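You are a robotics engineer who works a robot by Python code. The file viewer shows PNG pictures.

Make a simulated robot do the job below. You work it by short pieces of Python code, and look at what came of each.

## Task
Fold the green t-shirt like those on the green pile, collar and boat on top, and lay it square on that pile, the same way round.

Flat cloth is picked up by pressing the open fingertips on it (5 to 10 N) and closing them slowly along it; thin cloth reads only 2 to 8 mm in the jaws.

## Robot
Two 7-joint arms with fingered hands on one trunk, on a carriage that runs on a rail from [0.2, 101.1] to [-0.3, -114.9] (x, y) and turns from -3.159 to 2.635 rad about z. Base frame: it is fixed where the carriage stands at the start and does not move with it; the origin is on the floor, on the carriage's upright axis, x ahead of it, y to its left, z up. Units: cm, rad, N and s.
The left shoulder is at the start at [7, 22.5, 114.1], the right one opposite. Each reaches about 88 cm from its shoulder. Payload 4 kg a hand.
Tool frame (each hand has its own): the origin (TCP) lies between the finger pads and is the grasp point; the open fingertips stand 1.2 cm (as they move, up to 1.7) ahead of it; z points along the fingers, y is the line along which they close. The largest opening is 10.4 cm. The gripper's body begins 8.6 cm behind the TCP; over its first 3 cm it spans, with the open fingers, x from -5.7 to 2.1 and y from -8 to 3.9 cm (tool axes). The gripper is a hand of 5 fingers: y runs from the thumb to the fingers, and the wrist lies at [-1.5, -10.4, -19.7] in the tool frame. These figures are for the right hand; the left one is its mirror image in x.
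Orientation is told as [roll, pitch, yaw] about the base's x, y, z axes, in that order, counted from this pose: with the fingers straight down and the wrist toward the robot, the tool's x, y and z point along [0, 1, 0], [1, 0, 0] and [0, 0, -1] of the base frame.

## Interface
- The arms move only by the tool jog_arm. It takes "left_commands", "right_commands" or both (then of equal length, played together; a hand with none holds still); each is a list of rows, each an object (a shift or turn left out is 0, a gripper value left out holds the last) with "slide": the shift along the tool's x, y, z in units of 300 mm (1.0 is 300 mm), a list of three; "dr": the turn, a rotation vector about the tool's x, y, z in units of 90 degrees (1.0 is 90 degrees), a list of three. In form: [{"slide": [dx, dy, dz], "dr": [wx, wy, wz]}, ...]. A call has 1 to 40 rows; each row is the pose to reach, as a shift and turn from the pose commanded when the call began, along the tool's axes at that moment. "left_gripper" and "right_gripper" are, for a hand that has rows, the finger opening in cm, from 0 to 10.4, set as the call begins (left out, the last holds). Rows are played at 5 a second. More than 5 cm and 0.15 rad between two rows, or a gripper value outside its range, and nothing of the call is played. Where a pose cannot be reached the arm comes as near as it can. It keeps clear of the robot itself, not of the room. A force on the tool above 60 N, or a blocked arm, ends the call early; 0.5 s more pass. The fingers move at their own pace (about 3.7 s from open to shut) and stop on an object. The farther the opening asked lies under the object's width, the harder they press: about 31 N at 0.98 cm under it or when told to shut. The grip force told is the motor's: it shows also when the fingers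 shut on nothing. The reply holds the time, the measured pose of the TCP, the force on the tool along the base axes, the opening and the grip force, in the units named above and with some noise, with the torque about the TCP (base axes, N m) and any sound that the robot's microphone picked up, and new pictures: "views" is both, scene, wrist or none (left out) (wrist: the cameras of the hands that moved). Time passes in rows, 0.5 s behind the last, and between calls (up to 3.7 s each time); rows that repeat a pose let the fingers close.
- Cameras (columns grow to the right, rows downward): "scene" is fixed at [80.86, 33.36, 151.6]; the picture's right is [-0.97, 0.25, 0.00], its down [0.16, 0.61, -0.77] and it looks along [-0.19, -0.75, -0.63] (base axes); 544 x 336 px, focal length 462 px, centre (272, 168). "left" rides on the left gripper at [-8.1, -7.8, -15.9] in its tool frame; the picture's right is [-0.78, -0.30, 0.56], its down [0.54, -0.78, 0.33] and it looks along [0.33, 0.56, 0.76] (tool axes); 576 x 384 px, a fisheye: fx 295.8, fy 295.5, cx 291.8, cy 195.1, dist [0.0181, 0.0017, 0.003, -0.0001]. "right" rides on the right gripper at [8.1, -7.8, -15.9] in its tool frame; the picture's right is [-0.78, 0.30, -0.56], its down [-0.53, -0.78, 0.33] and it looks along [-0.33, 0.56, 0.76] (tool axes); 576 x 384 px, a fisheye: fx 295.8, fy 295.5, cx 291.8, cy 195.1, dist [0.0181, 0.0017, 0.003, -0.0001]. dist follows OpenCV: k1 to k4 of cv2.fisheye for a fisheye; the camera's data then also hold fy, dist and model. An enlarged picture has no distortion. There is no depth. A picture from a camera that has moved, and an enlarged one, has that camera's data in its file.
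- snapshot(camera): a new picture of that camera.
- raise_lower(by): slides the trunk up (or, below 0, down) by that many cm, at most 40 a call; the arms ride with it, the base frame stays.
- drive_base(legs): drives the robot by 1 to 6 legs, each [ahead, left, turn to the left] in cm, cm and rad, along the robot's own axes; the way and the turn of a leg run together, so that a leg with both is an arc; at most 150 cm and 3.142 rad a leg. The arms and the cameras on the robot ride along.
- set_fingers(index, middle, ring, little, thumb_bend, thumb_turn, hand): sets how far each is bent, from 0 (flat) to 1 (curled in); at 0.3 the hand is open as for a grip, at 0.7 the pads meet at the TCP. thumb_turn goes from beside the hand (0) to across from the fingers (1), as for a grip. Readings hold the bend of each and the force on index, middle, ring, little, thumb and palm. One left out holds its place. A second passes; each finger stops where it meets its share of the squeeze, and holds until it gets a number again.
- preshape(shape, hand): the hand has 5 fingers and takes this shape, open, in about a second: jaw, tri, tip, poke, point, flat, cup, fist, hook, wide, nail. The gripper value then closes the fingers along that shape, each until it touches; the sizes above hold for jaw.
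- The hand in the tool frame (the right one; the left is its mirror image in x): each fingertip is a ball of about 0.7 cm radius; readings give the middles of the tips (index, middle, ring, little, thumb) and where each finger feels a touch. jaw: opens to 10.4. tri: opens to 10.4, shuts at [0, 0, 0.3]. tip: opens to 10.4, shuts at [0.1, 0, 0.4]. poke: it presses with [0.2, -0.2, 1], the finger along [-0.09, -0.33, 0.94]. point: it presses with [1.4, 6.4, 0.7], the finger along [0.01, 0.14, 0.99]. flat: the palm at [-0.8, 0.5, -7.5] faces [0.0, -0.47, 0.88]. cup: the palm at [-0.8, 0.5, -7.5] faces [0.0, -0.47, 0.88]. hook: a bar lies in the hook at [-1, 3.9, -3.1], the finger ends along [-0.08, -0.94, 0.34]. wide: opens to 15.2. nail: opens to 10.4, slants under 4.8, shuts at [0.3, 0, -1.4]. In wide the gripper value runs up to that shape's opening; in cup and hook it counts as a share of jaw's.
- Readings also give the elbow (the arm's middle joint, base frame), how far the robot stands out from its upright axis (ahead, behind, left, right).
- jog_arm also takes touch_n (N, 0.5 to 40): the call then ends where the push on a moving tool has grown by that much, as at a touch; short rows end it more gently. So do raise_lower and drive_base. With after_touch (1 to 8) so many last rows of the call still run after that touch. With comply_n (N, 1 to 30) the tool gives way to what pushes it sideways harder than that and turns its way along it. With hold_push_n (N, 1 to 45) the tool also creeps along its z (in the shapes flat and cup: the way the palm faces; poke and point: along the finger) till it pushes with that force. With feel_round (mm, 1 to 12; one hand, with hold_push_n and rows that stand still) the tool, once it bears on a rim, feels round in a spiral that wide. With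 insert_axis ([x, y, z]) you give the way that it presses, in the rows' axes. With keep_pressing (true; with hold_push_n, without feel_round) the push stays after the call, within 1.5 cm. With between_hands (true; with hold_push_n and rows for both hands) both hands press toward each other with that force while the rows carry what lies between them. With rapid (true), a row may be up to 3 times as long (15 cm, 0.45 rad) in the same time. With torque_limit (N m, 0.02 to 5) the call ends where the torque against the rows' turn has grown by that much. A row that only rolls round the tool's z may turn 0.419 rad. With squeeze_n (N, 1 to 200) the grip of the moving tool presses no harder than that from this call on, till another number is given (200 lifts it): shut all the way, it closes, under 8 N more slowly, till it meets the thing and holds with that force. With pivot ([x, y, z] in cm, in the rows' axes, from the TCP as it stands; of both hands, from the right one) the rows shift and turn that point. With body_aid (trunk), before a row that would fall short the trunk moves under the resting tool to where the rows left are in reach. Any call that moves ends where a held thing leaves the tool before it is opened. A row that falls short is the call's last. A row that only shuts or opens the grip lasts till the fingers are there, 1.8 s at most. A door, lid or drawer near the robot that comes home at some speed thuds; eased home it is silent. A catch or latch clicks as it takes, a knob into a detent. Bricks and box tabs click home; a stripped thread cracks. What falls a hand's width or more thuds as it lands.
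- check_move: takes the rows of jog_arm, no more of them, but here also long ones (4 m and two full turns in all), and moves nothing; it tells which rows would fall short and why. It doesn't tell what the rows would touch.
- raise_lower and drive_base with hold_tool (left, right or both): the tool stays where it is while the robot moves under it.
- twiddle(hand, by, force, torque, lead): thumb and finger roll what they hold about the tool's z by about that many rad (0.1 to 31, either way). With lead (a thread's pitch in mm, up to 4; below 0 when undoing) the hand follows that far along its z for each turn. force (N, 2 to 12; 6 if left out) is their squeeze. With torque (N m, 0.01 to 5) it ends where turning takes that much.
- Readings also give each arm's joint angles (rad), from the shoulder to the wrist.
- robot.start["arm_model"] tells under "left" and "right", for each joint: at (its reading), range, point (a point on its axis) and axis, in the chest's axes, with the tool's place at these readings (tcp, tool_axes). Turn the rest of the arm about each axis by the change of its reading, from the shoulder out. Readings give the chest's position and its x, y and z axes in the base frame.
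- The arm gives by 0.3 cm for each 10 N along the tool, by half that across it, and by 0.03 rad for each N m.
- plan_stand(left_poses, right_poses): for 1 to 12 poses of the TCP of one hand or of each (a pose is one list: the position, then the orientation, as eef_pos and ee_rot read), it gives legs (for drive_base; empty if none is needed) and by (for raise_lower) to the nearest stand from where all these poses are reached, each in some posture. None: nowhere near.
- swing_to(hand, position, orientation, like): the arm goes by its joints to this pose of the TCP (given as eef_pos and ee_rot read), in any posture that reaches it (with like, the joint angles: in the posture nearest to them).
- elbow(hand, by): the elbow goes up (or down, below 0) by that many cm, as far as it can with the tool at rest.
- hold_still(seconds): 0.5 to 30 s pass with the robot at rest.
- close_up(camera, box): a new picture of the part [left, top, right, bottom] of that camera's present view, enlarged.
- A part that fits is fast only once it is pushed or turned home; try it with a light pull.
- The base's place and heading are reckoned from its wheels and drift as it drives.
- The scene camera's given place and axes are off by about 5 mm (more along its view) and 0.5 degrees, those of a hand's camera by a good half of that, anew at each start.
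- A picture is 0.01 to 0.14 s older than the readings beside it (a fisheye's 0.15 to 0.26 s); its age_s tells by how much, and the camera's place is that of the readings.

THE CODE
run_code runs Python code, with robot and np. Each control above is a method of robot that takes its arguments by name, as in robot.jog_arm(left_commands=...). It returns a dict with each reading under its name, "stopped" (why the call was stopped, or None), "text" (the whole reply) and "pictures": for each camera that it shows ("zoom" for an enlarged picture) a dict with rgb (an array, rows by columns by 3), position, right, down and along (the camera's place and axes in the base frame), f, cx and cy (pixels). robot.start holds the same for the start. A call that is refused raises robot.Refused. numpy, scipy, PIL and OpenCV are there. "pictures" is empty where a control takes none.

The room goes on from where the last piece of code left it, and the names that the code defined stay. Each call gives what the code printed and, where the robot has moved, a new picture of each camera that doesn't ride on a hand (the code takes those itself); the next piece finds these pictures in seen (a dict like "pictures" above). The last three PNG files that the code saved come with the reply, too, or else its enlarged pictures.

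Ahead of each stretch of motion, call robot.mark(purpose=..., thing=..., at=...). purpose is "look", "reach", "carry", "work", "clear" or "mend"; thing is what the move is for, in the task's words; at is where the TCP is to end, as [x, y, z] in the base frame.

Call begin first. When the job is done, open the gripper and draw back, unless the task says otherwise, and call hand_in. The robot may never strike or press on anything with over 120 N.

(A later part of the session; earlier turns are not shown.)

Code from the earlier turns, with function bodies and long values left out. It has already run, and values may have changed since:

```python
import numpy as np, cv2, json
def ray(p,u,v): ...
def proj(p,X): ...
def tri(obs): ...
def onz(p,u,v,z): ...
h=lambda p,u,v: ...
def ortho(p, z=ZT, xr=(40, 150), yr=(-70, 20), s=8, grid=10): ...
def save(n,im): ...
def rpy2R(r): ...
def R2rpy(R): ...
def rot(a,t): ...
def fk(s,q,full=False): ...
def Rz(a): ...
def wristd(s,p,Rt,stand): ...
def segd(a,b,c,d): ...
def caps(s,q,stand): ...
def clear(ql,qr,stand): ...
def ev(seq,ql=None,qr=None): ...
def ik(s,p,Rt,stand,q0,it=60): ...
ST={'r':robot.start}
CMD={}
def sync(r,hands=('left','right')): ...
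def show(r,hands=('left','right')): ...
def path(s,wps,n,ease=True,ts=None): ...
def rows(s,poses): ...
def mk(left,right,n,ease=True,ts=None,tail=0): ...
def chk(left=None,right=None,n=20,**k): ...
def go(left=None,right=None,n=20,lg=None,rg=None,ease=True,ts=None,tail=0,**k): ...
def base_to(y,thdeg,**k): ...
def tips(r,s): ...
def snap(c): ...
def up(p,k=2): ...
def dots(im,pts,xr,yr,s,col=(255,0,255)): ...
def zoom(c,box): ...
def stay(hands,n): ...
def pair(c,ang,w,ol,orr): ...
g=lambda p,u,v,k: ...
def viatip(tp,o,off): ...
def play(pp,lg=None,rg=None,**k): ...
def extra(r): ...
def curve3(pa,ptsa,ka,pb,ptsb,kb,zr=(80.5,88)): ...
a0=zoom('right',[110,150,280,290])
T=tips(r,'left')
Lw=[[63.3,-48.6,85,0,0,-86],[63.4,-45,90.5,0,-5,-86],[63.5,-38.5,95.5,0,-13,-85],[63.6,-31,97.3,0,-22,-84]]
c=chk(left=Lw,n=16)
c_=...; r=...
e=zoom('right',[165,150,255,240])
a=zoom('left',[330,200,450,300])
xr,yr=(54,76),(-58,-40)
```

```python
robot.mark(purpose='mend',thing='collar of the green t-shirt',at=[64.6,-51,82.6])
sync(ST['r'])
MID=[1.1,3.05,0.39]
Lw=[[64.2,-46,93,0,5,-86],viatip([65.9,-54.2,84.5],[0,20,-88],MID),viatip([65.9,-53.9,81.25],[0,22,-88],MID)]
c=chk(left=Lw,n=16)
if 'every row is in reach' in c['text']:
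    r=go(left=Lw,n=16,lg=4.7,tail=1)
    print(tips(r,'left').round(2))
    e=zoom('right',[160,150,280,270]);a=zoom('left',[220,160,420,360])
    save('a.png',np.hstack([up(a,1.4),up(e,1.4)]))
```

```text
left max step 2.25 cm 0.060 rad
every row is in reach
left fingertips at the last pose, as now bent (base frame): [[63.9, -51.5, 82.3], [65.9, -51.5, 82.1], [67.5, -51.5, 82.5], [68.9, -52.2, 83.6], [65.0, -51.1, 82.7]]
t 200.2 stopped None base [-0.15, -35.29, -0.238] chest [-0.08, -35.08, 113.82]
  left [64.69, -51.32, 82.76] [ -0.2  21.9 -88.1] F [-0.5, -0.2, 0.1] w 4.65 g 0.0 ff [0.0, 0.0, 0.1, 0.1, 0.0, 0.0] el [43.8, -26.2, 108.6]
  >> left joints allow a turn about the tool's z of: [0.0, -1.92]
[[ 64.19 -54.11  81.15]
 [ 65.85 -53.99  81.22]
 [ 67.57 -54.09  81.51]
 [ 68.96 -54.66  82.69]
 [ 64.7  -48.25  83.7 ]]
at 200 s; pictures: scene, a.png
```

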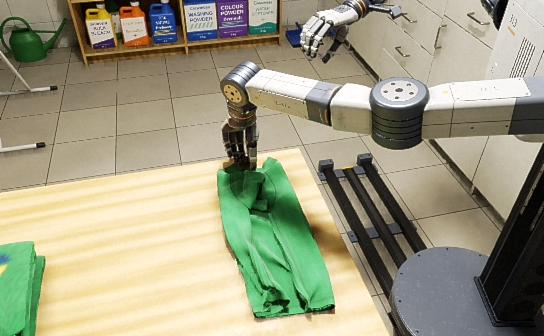

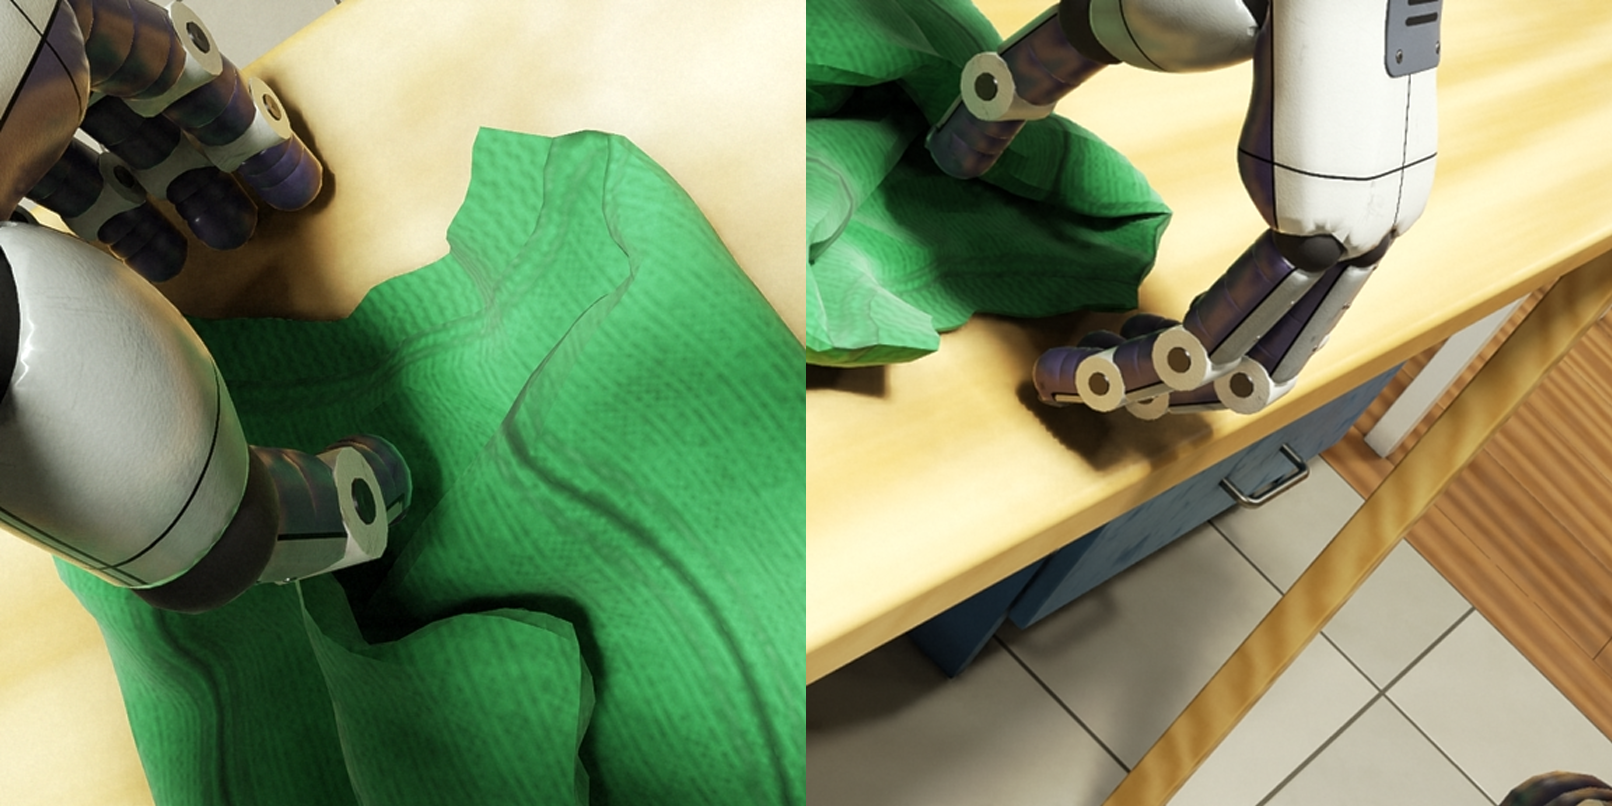

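```python
p0,Ra=CMD['left']
r=go(left=[list(p0+[0,2.4,-0.35])],n=4,ease=False,lg=3.2)
e=zoom('right',[160,150,280,270]);a=zoom('left',[220,160,420,360])
save('a0.png',np.hstack([up(a,1.2),up(e,1.2)]))
p0,Ra=CMD['left']
r=go(left=[list(p0+[0,0.7,-0.35])],n=5,ease=False,tail=4,lg=0)
print(r['left_fingertips'])
robot.mark(purpose='work',thing='fold the green t-shirt in half',at=[65,-11,86])
r=go(left=[[64.7,-47,86.5,0,14,-87]],n=5)
e=zoom('right',[150,120,280,260]);a=zoom('left',[220,160,480,384])
save('a.png',np.hstack([up(a,1.4),up(e,1.4)]))
```

```text
t 201.5 stopped None base [-0.15, -35.29, -0.238] chest [-0.09, -35.1, 113.91]
  left [64.66, -48.94, 82.4] [ -0.1  21.9 -88. ] F [-0.7, -0.7, -0.1] w 3.18 g 0.0 ff [0.0, 0.0, 0.0, 0.0, 0.0, 0.1] el [44.8, -22.9, 108.6]
  >> left joints allow a turn about the tool's z of: [0.175, -2.094]
t 203.9 stopped None base [-0.15, -35.29, -0.238] chest [-0.08, -35.09, 113.91]
  left [64.68, -48.21, 82.1] [ -0.2  21.9 -88.1] F [-0.3, -0.5, 0.1] w 0.0 g 31.0 ff [0.1, 0.0, 0.0, 0.0, 0.1, 0.1] el [45.0, -22.1, 108.5]
  >> left_mean force: [-0.44, -0.42, -0.11]
  >> right_mean force: [0.05, 0.39, -0.64]
  >> left joints allow a turn about the tool's z of: [0.175, -2.094]
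[[-0.77, 0.29, 0.36], [1.24, -0.24, 0.32], [2.79, 0.05, 0.11], [4.3, 0.1, -1.18], [0.11, 0.09, 0.18]]
t 205.5 stopped None base [-0.15, -35.29, -0.238] chest [-0.08, -35.1, 113.91]
  left [64.67, -47.03, 86.53] [ -0.2  13.8 -87.1] F [-0.6, -0.3, -0.1] w 0.0 g 10.1 ff [0.1, 0.0, 0.0, 0.0, 0.0, 0.1] el [45.9, -16.6, 109.5]
  >> left joints allow a turn about the tool's z of: [0.524, -2.618]
at 206 s; pictures: scene, a0.png, a.png
```

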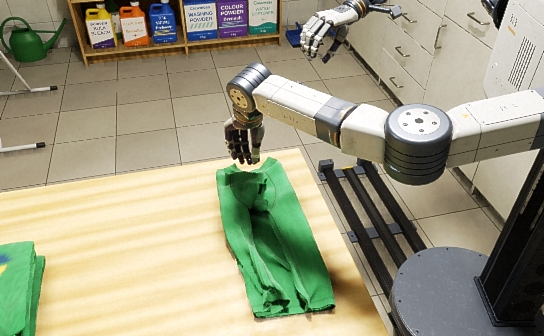

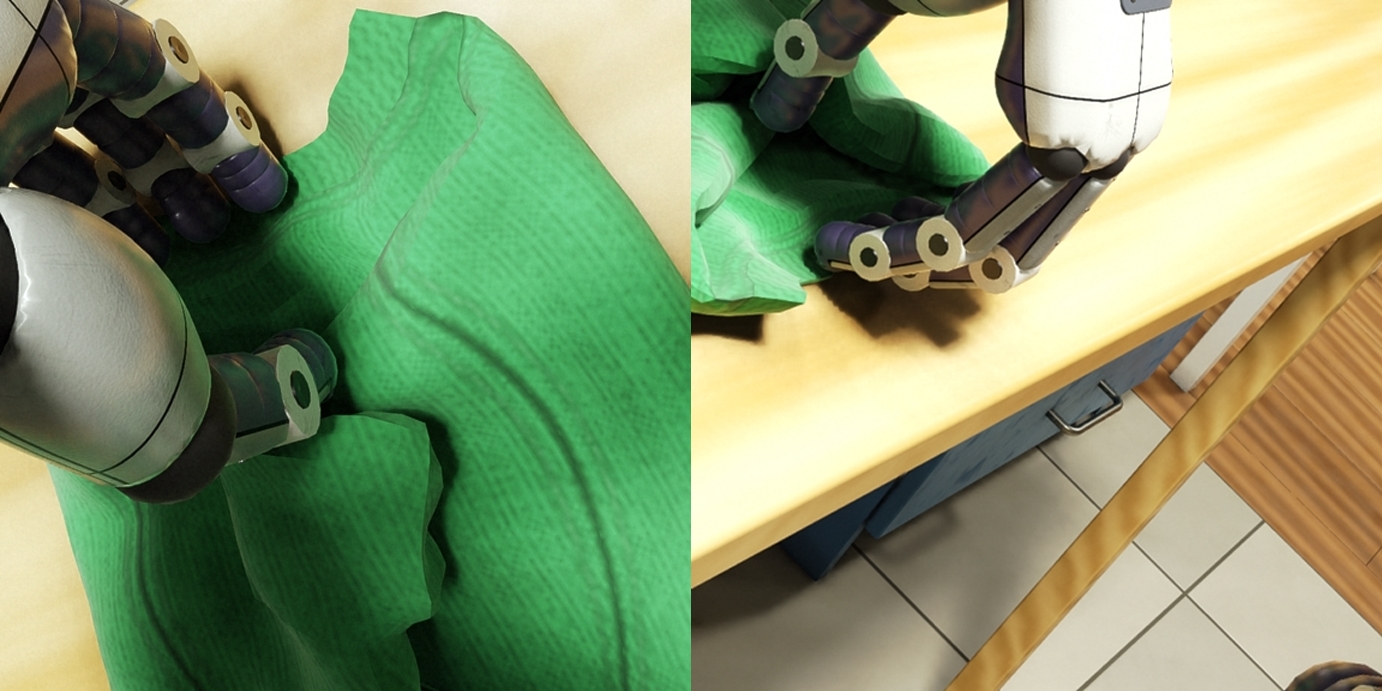

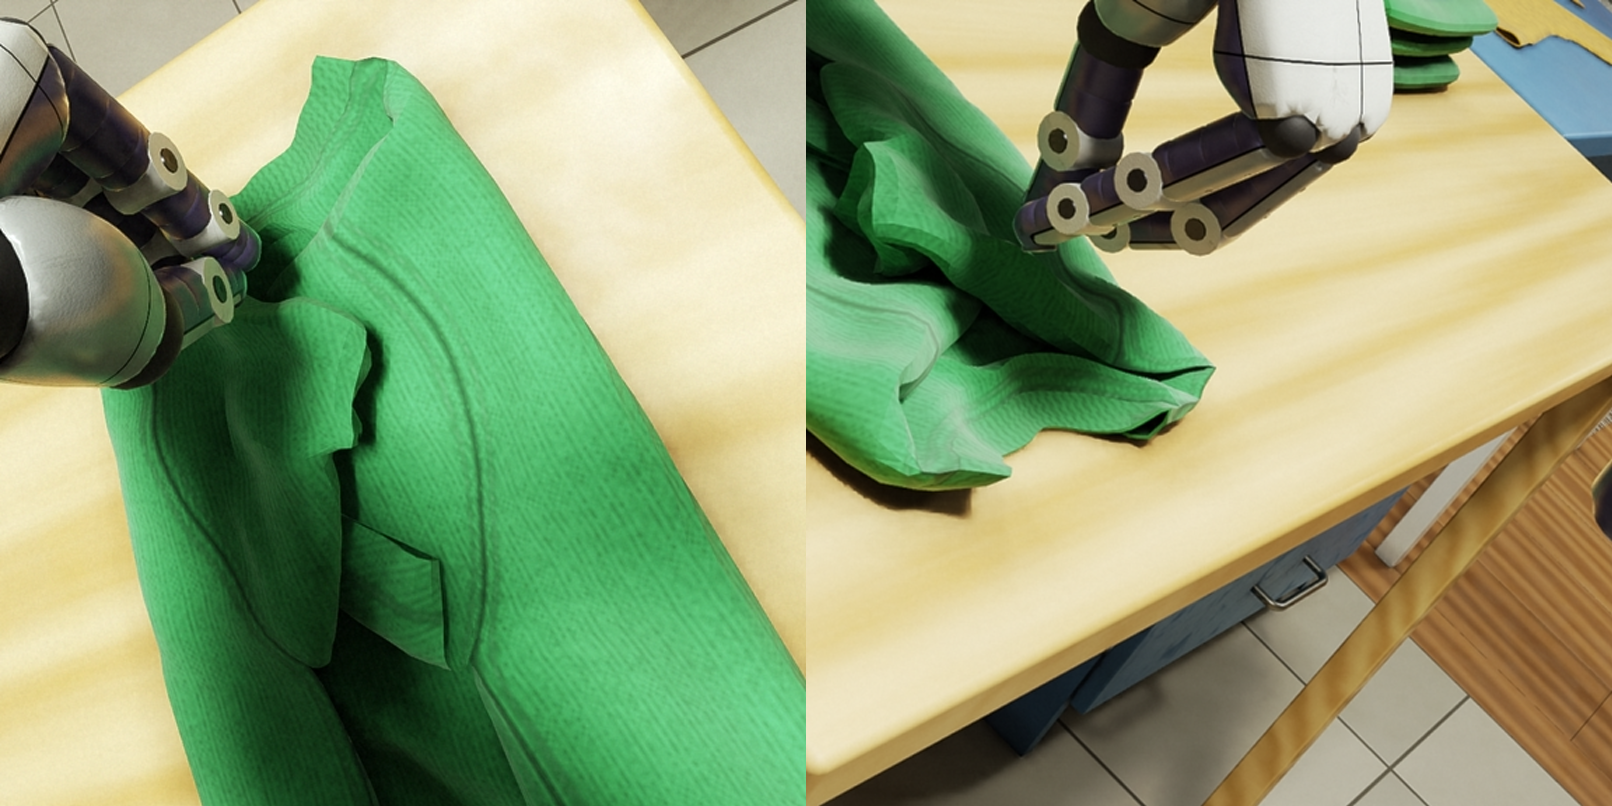

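```python
c_=zoom('scene',[205,135,305,215]);save('c.png',up(c_,2))
print('near tip',tri([g(a,316,56,1.4),g(e,1012-806,475,1.4)]))
print('near sh',tri([g(a,388,60,1.4),g(e,918-806,478,1.4)]))
print('right joints',ST['r']['right_joint angles'],'left',ST['r']['left_joint angles'])
xr,yr=(52,78),(-58,-38)
save('o.png',np.hstack([ortho(p,82,xr,yr,25,5) for p in (a,e,c_)]))
```

```text
near tip (array([ 59.84, -52.51,  82.65]), [0.08, 0.08])
near sh (array([ 57.98, -51.33,  81.96]), [0.11, 0.11])
right joints [2.375, 1.419, -2.573, 2.274, 0.789, -0.173, 0.771] left [1.431, 0.251, -1.48, 0.965, 1.66, -1.204, -0.611]
at 206 s; pictures: c.png, o.png
```

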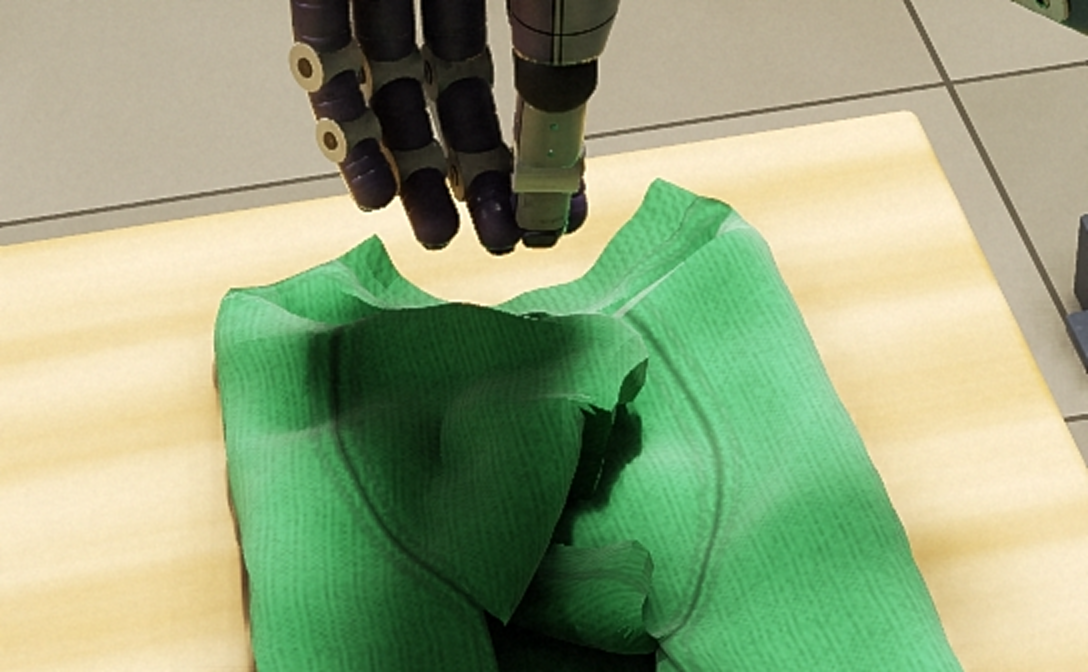

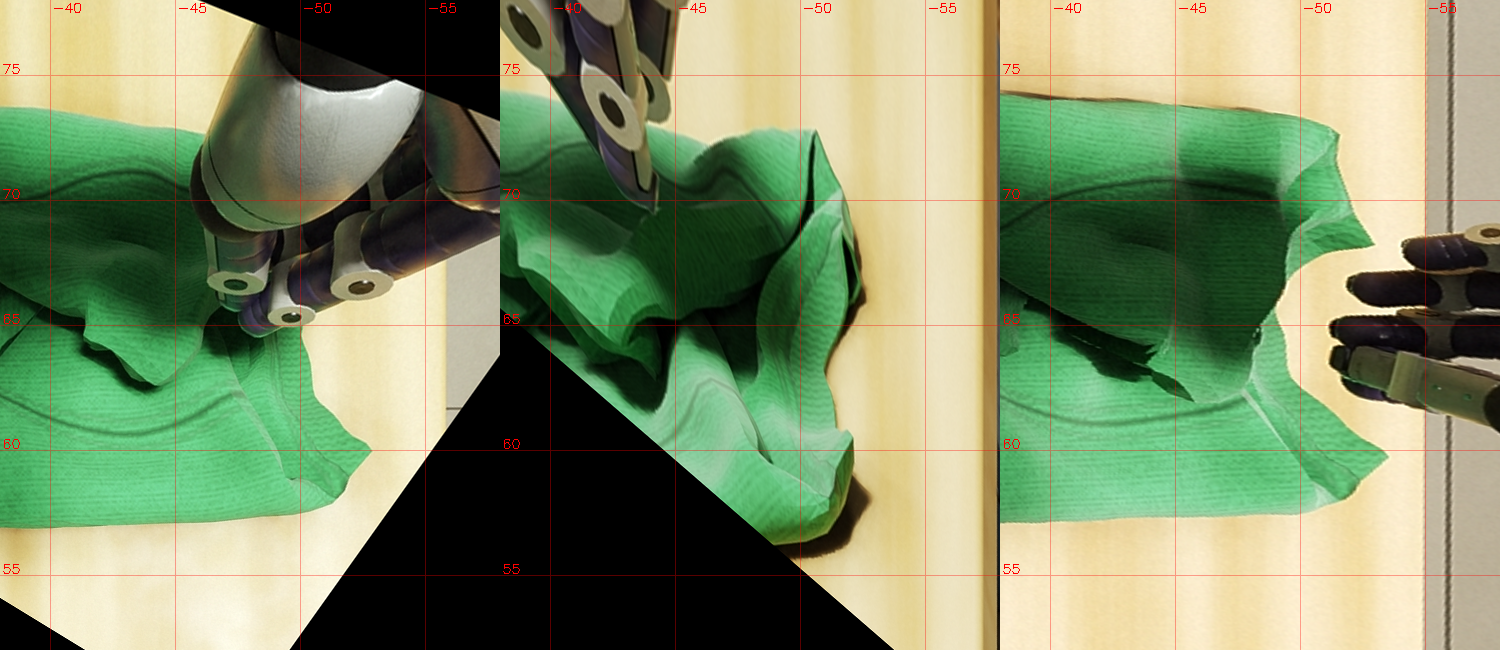

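```python
sync(ST['r'])
Lpre=[[69,-48,88,0,5,-72],[71.0,-49.1,85.5,0,0,-65]]
Rpre=[[52,-58,91,-8,-28,40],[58.2,-50.8,85,-15,-25,50]]
Lg=[71.0,-49.1,81.6,0,0,-65];Rg=[59.1,-49.5,82.5,-15,-25,50]
Larc=[[71.3,-47.5,87,0,-4,-66],[71.5,-41,95,0,-14,-68],[71.6,-31,98,0,-25,-70],[71.7,-20,95,0,-36,-73],[71.8,-12.5,87,0,-45,-76]]
Rarc=[[58.6,-47.8,87.5,-15,-25,51],[58.3,-41.3,95,-15,-25,53],[58.3,-31.3,98,-15,-25,55],[58.4,-20.3,95,-15,-25,58],[58.5,-12.8,87,-15,-25,60]]
c=chk(left=Lpre+[Lg]+Larc,right=Rpre+[Rg]+Rarc,n=36,ts=[10,20,24,30,40,50,60,70],ease=False)
```

```text
left max step 2.38 cm 0.059 rad
right max step 3.39 cm 0.047 rad
every row is in reach
left fingertips at the last pose, as now bent (base frame): [[71.2, -13.3, 86.9], [72.9, -12.4, 86.8], [74.6, -12.2, 87.2], [75.8, -11.0, 88.2], [71.8, -12.4, 86.8]]
right fingertips at the last pose, as now bent (base frame): [[59.3, -10.2, 87.5], [60.7, -11.2, 87.9], [61.9, -12.2, 88.7], [62.6, -13.2, 90.2], [57.3, -14.9, 85.4]]
at 206 s; pictures: scene
```

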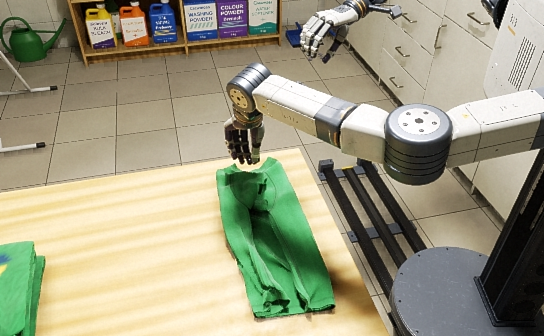

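```python
robot.mark(purpose='reach',thing='shoulders of the green t-shirt',at=[71,-49.1,81.6])
r=go(left=Lpre,right=Rpre,n=16,ts=[10,20],lg=4.2,rg=4.2,tail=1)
T=np.vstack([tips(r,'left'),tips(r,'right')]);print(T.round(1))
e=zoom('right',[150,160,370,380]);a=zoom('left',[220,160,480,384]);c_=zoom('scene',[205,125,305,205])
save('a.png',np.hstack([up(a,1.4),up(e,1.4)]));save('c.png',up(c_,2))
xr,yr=(52,78),(-58,-38)
save('o.png',np.hstack([dots(ortho(p,82,xr,yr,25,5),T,xr,yr,25) for p in (a,e)]))
```

```text
t 209.5 stopped None base [-0.15, -35.29, -0.238] chest [-0.08, -35.08, 113.87]
  left [70.98, -49.1, 85.45] [  0.1   0.  -65.2] F [-0.8, 0.0, 0.0] w 3.99 g 0.1 ff [0.1, 0.0, 0.0, 0.1, 0.1, 0.0] el [45.6, -16.1, 107.6]
  right [58.15, -50.75, 84.94] [-14.9 -24.8  49.8] F [-0.2, 0.2, -0.7] w 4.23 g 0.1 ff [0.0, 0.1, 0.0, 0.0, 0.0, 0.0] el [24.0, -83.8, 110.3]
  >> left joints allow a turn about the tool's z of: [0.349, -1.92]
  >> right joints allow a turn about the tool's z of: [2.443, -5.061]
[[ 71.6 -51.9  85. ]
 [ 73.2 -51.2  85.1]
 [ 74.5 -50.5  85.5]
 [ 76.  -50.2  86.7]
 [ 69.8 -46.5  85.2]
 [ 59.6 -48.3  85.5]
 [ 60.7 -49.5  86. ]
 [ 61.7 -50.8  86.7]
 [ 62.2 -51.9  88.3]
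 [ 56.6 -52.7  83.4]]
at 210 s; pictures: scene, a.png, c.png, o.png
```

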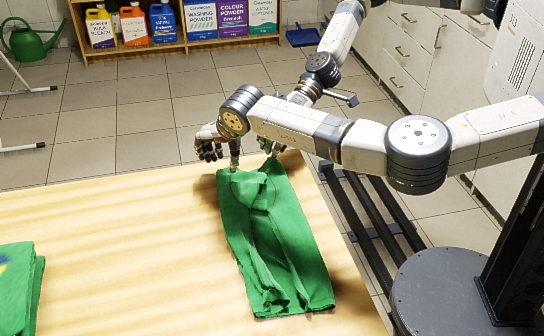

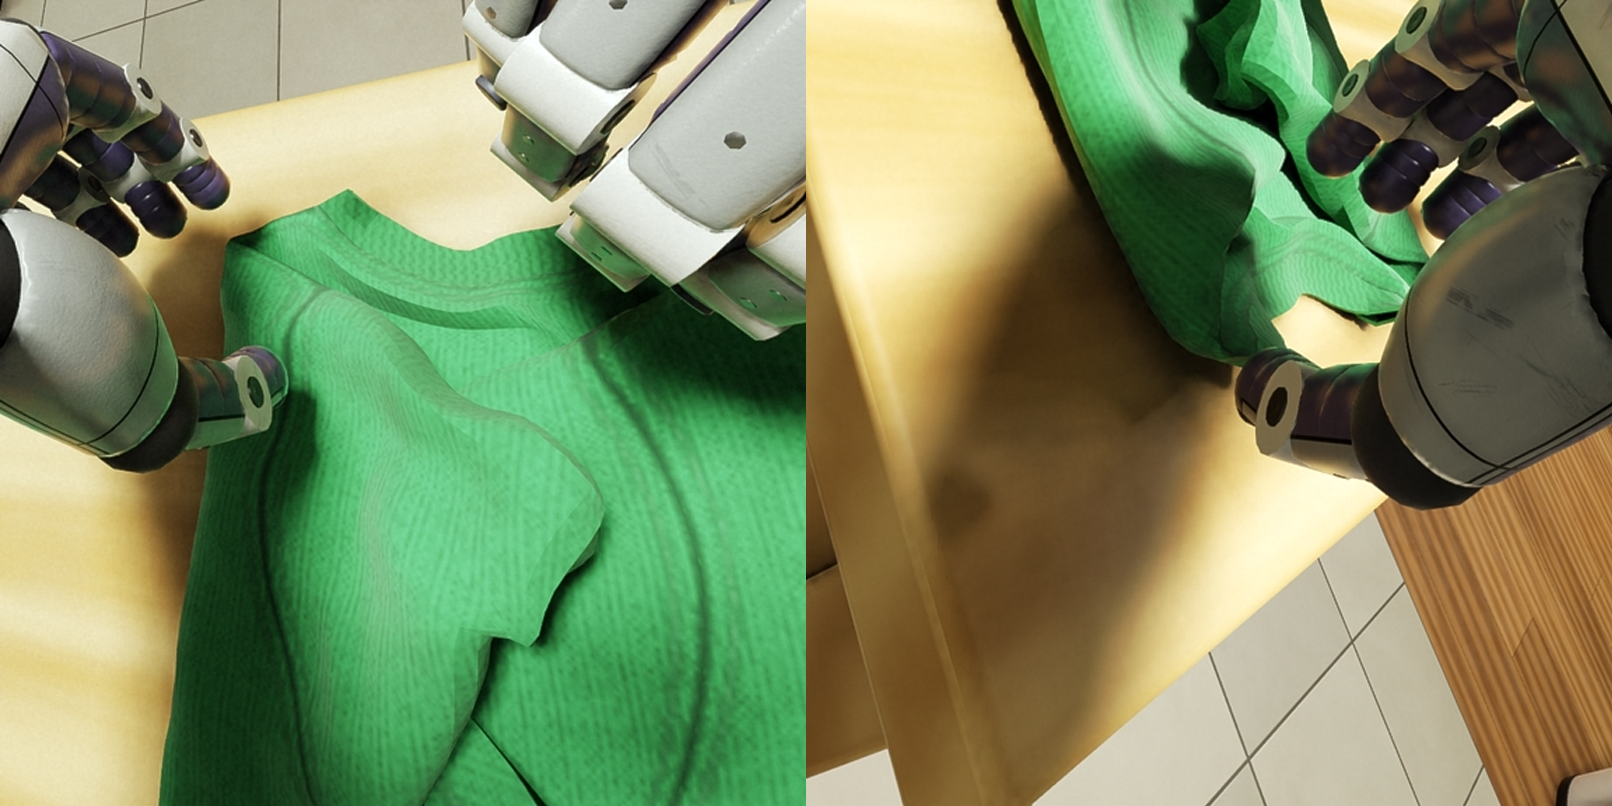

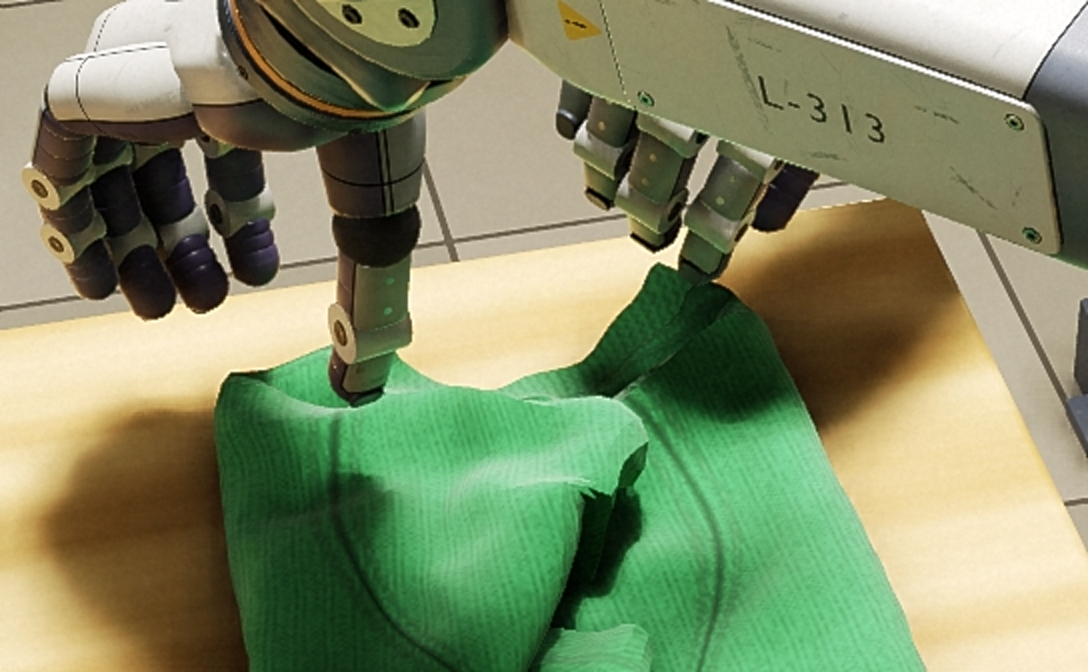

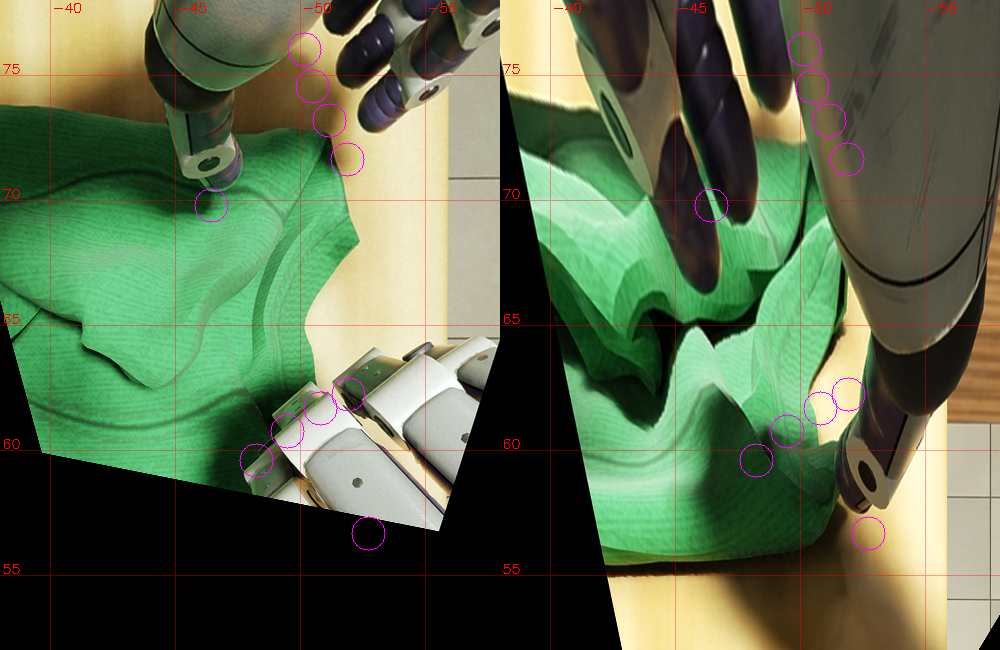

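```python
r=go(left=[[71.2,-49.0,81.5,0,0,-65]],right=[[58.6,-50.2,82.6,-15,-25,50]],n=6)
r=go(left=[[71.2,-49.0,81.35,0,0,-65]],right=[[59.1,-49.6,82.3,-15,-25,50]],n=7,ease=False,tail=3,lg=0,rg=0)
robot.mark(purpose='work',thing='fold the green t-shirt in half',at=[71.8,-12.5,86])
r=go(left=[[71.5,-48.2,84,0,-2,-65],[71.8,-46.5,87.5,0,-5,-66]],right=[[58.9,-48.7,84.7,-15,-25,50],[58.6,-47,87.8,-15,-25,51]],n=6,ts=[1,2.3])
e=zoom('right',[120,120,370,384]);a=zoom('left',[220,160,520,384]);c_=zoom('scene',[180,130,380,330])
save('a.png',np.hstack([up(a,1.4),up(e,1.4)]));save('c.png',up(c_,2))
```

```text
t 211.1 stopped None base [-0.15, -35.29, -0.238] chest [-0.13, -35.08, 113.87]
  left [71.18, -49.03, 81.59] [  0.2   0.  -65.2] F [-0.4, 0.0, 2.8] w 4.03 g 0.0 ff [0.0, 0.1, 0.1, 0.0, 0.0, 0.0] el [45.1, -17.1, 105.5]
  right [58.51, -50.15, 82.63] [-15.  -24.8  49.9] F [0.1, 0.3, -0.5] w 4.23 g 0.0 ff [0.1, 0.0, 0.0, 0.0, 0.1, 0.0] el [24.3, -83.1, 108.1]
  >> left joints allow a turn about the tool's z of: [0.349, -1.92]
  >> right joints allow a turn about the tool's z of: [2.618, -5.061]
t 213.5 stopped None base [-0.15, -35.29, -0.238] chest [-0.13, -35.06, 113.87]
  left [71.23, -48.98, 81.55] [  0.2   0.  -65.2] F [0.4, 0.9, 4.0] w 0.0 g 30.9 ff [0.0, 0.0, 0.0, 0.1, 0.0, 0.0] el [45.1, -17.1, 105.5]
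  right [59.05, -49.56, 82.31] [-15.  -24.8  49.8] F [0.2, -0.1, -0.4] w 0.0 g 27.0 ff [0.0, 0.0, 0.0, 0.1, 0.0, 0.0] el [24.8, -82.5, 107.7]
  >> left_mean force: [-0.84, 0.5, 4.65]
  >> right_mean force: [0.16, 0.35, -0.42]
  >> left joints allow a turn about the tool's z of: [0.349, -1.92]
  >> right joints allow a turn about the tool's z of: [2.793, -5.061]
t 215.4 stopped None base [-0.15, -35.29, -0.238] chest [-0.08, -35.09, 114.13]
  left [71.79, -46.47, 87.51] [  0.1  -4.9 -66.2] F [-0.4, -0.1, 0.1] w 0.0 g 30.6 ff [0.0, 0.0, 0.0, 0.1, 0.0, 0.0] el [45.5, -12.3, 107.8]
  right [58.59, -46.98, 87.74] [-15.  -24.9  50.9] F [-0.1, 0.2, -0.5] w 0.0 g 3.2 ff [0.0, 0.0, 0.1, 0.1, 0.0, 0.0] el [26.2, -81.8, 112.7]
  >> left joints allow a turn about the tool's z of: [0.524, -2.269]
  >> right joints allow a turn about the tool's z of: [2.793, -3.665]
at 216 s; pictures: scene, a.png, c.png
```

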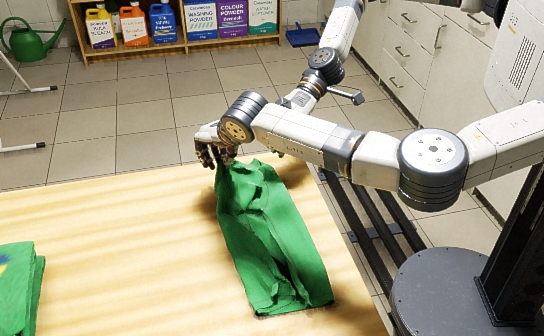

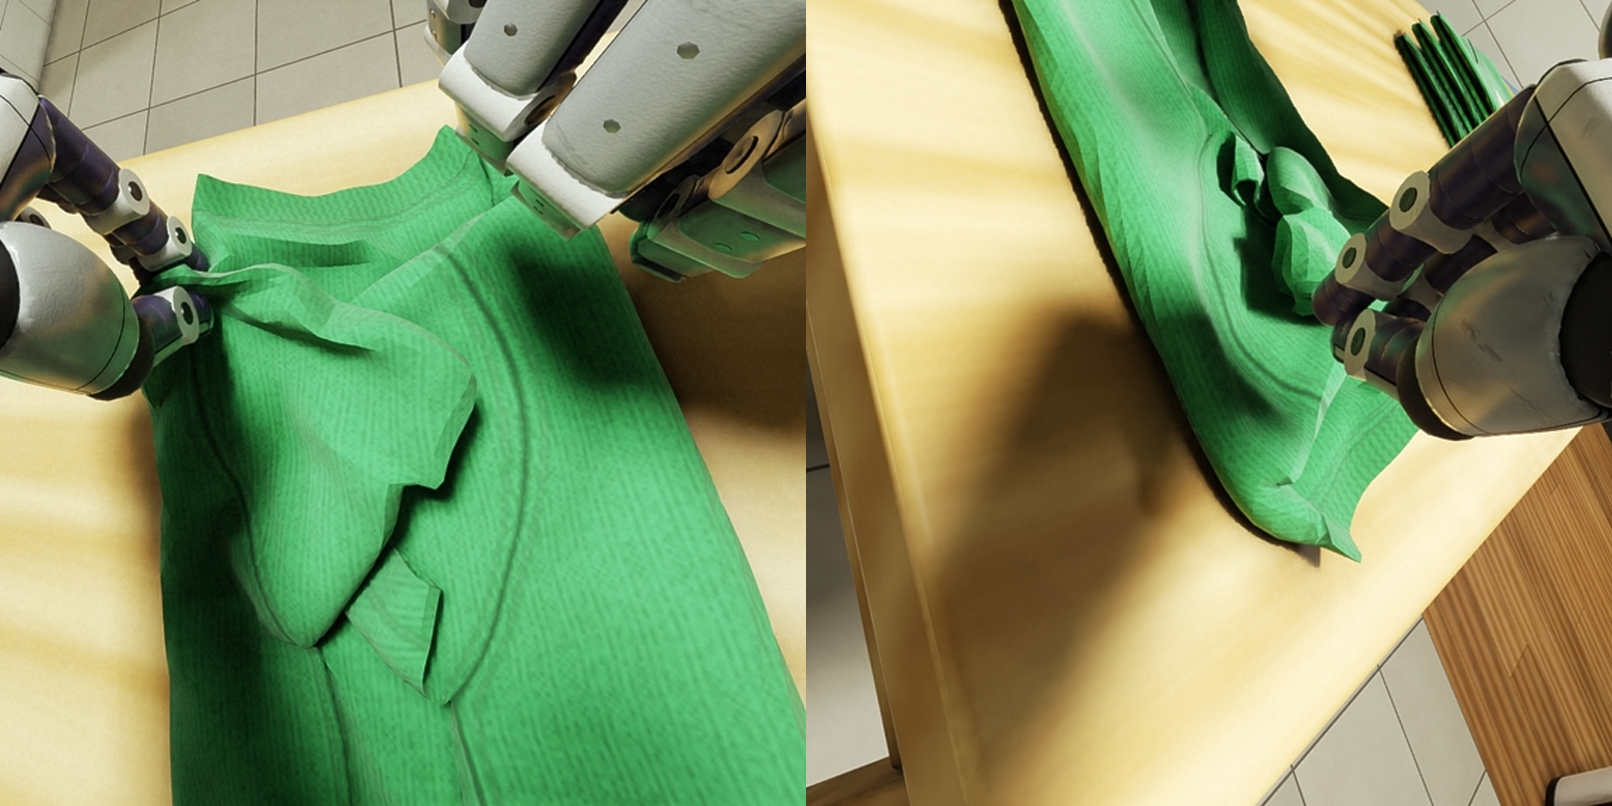

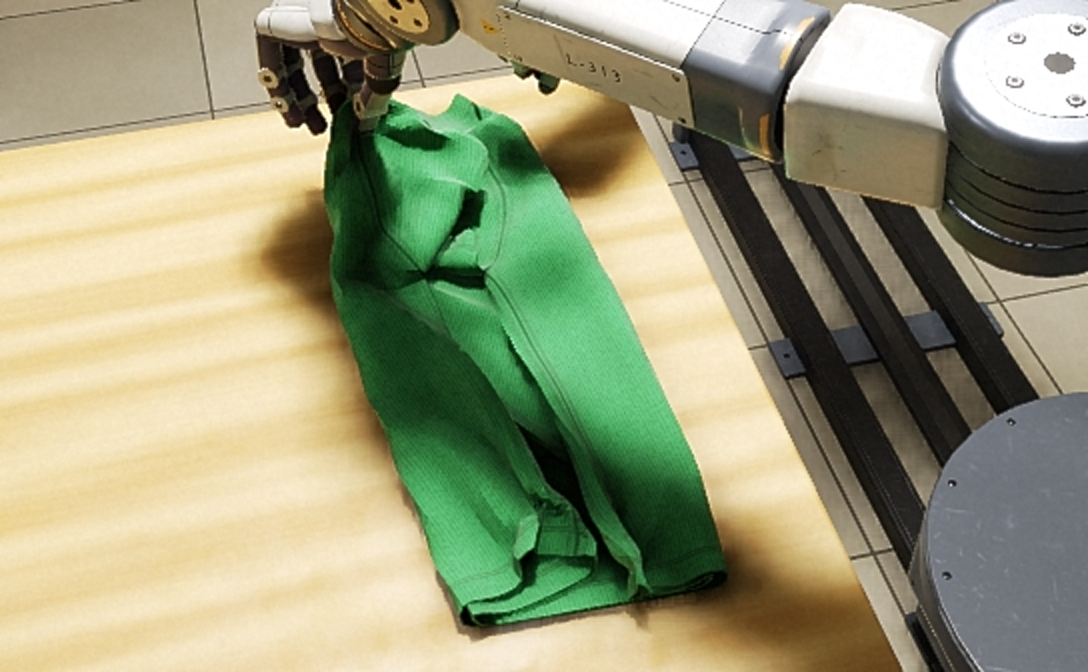

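```python
ps=snap('scene'); 
z=zoom('scene',[200,120,400,320])
save('a',z['rgb'])
pr=snap('right'); save('b',pr['rgb'])
pl=snap('left'); save('c',pl['rgb'])
import inspect
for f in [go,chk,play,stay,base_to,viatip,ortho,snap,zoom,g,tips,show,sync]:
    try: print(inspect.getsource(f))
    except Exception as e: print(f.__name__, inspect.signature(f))
print(CMD)
```

```text
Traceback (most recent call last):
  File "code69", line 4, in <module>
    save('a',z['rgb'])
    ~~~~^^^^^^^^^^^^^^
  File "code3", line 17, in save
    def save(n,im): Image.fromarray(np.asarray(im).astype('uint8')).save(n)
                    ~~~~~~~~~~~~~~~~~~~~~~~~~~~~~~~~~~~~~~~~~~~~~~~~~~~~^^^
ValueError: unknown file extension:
at 216 s; pictures: 325_zoom.png
```

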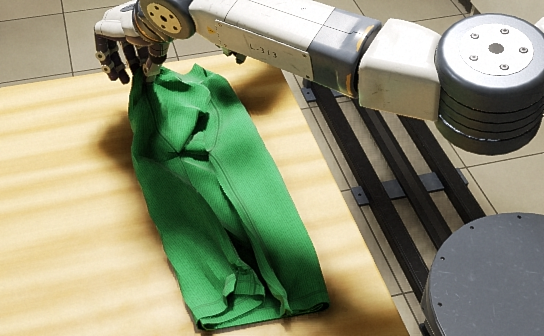

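```python
ps=snap('scene'); 
z=zoom('scene',[230,120,330,190])
save('a.png',z['rgb'])
pr=snap('right'); save('b.png',pr['rgb'])
pl=snap('left'); save('c.png',pl['rgb'])
print(CMD)
```

```text
{'left': (array([ 71.8, -46.5,  87.5]), array([[ 0.91354546,  0.40518889,  0.03544943],
       [ 0.40673664, -0.91006914, -0.07962073],
       [ 0.        ,  0.08715574, -0.9961947 ]])), 'right': (array([ 58.6, -47. ,  87.8]), array([[-0.68182925,  0.57035797,  0.45804002],
       [ 0.69288233,  0.70433344,  0.15436478],
       [-0.23456972,  0.42261826, -0.8754261 ]]))}
at 216 s; pictures: a.png, b.png, c.png
```

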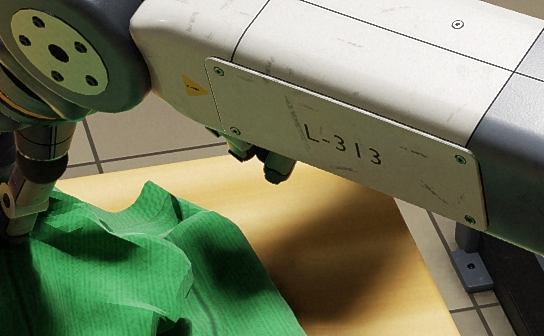

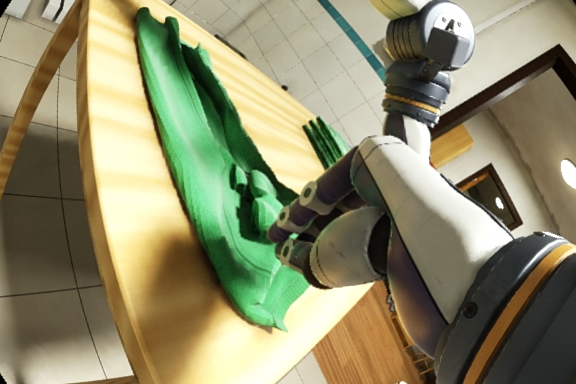

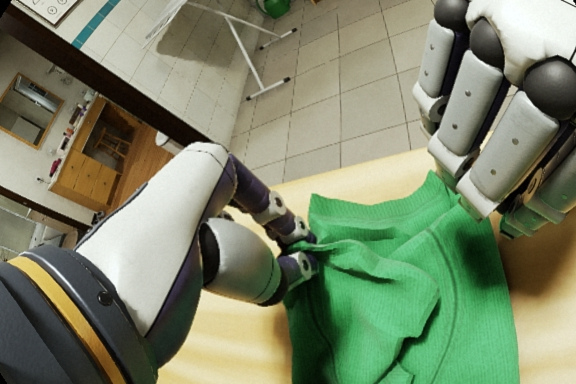

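```python
zl=zoom('left',[270,140,540,320]); save('a.png',up(zl,2))
zr=zoom('right',[170,200,380,340]); save('b.png',up(zr,2))
zs=zoom('scene',[235,135,305,180]); save('c.png',up(zs,2))
print(zl['rgb'].shape,zr['rgb'].shape,zs['rgb'].shape)
```

```text
(576, 576, 3) (576, 576, 3) (336, 544, 3)
at 216 s; pictures: a.png, b.png, c.png
```

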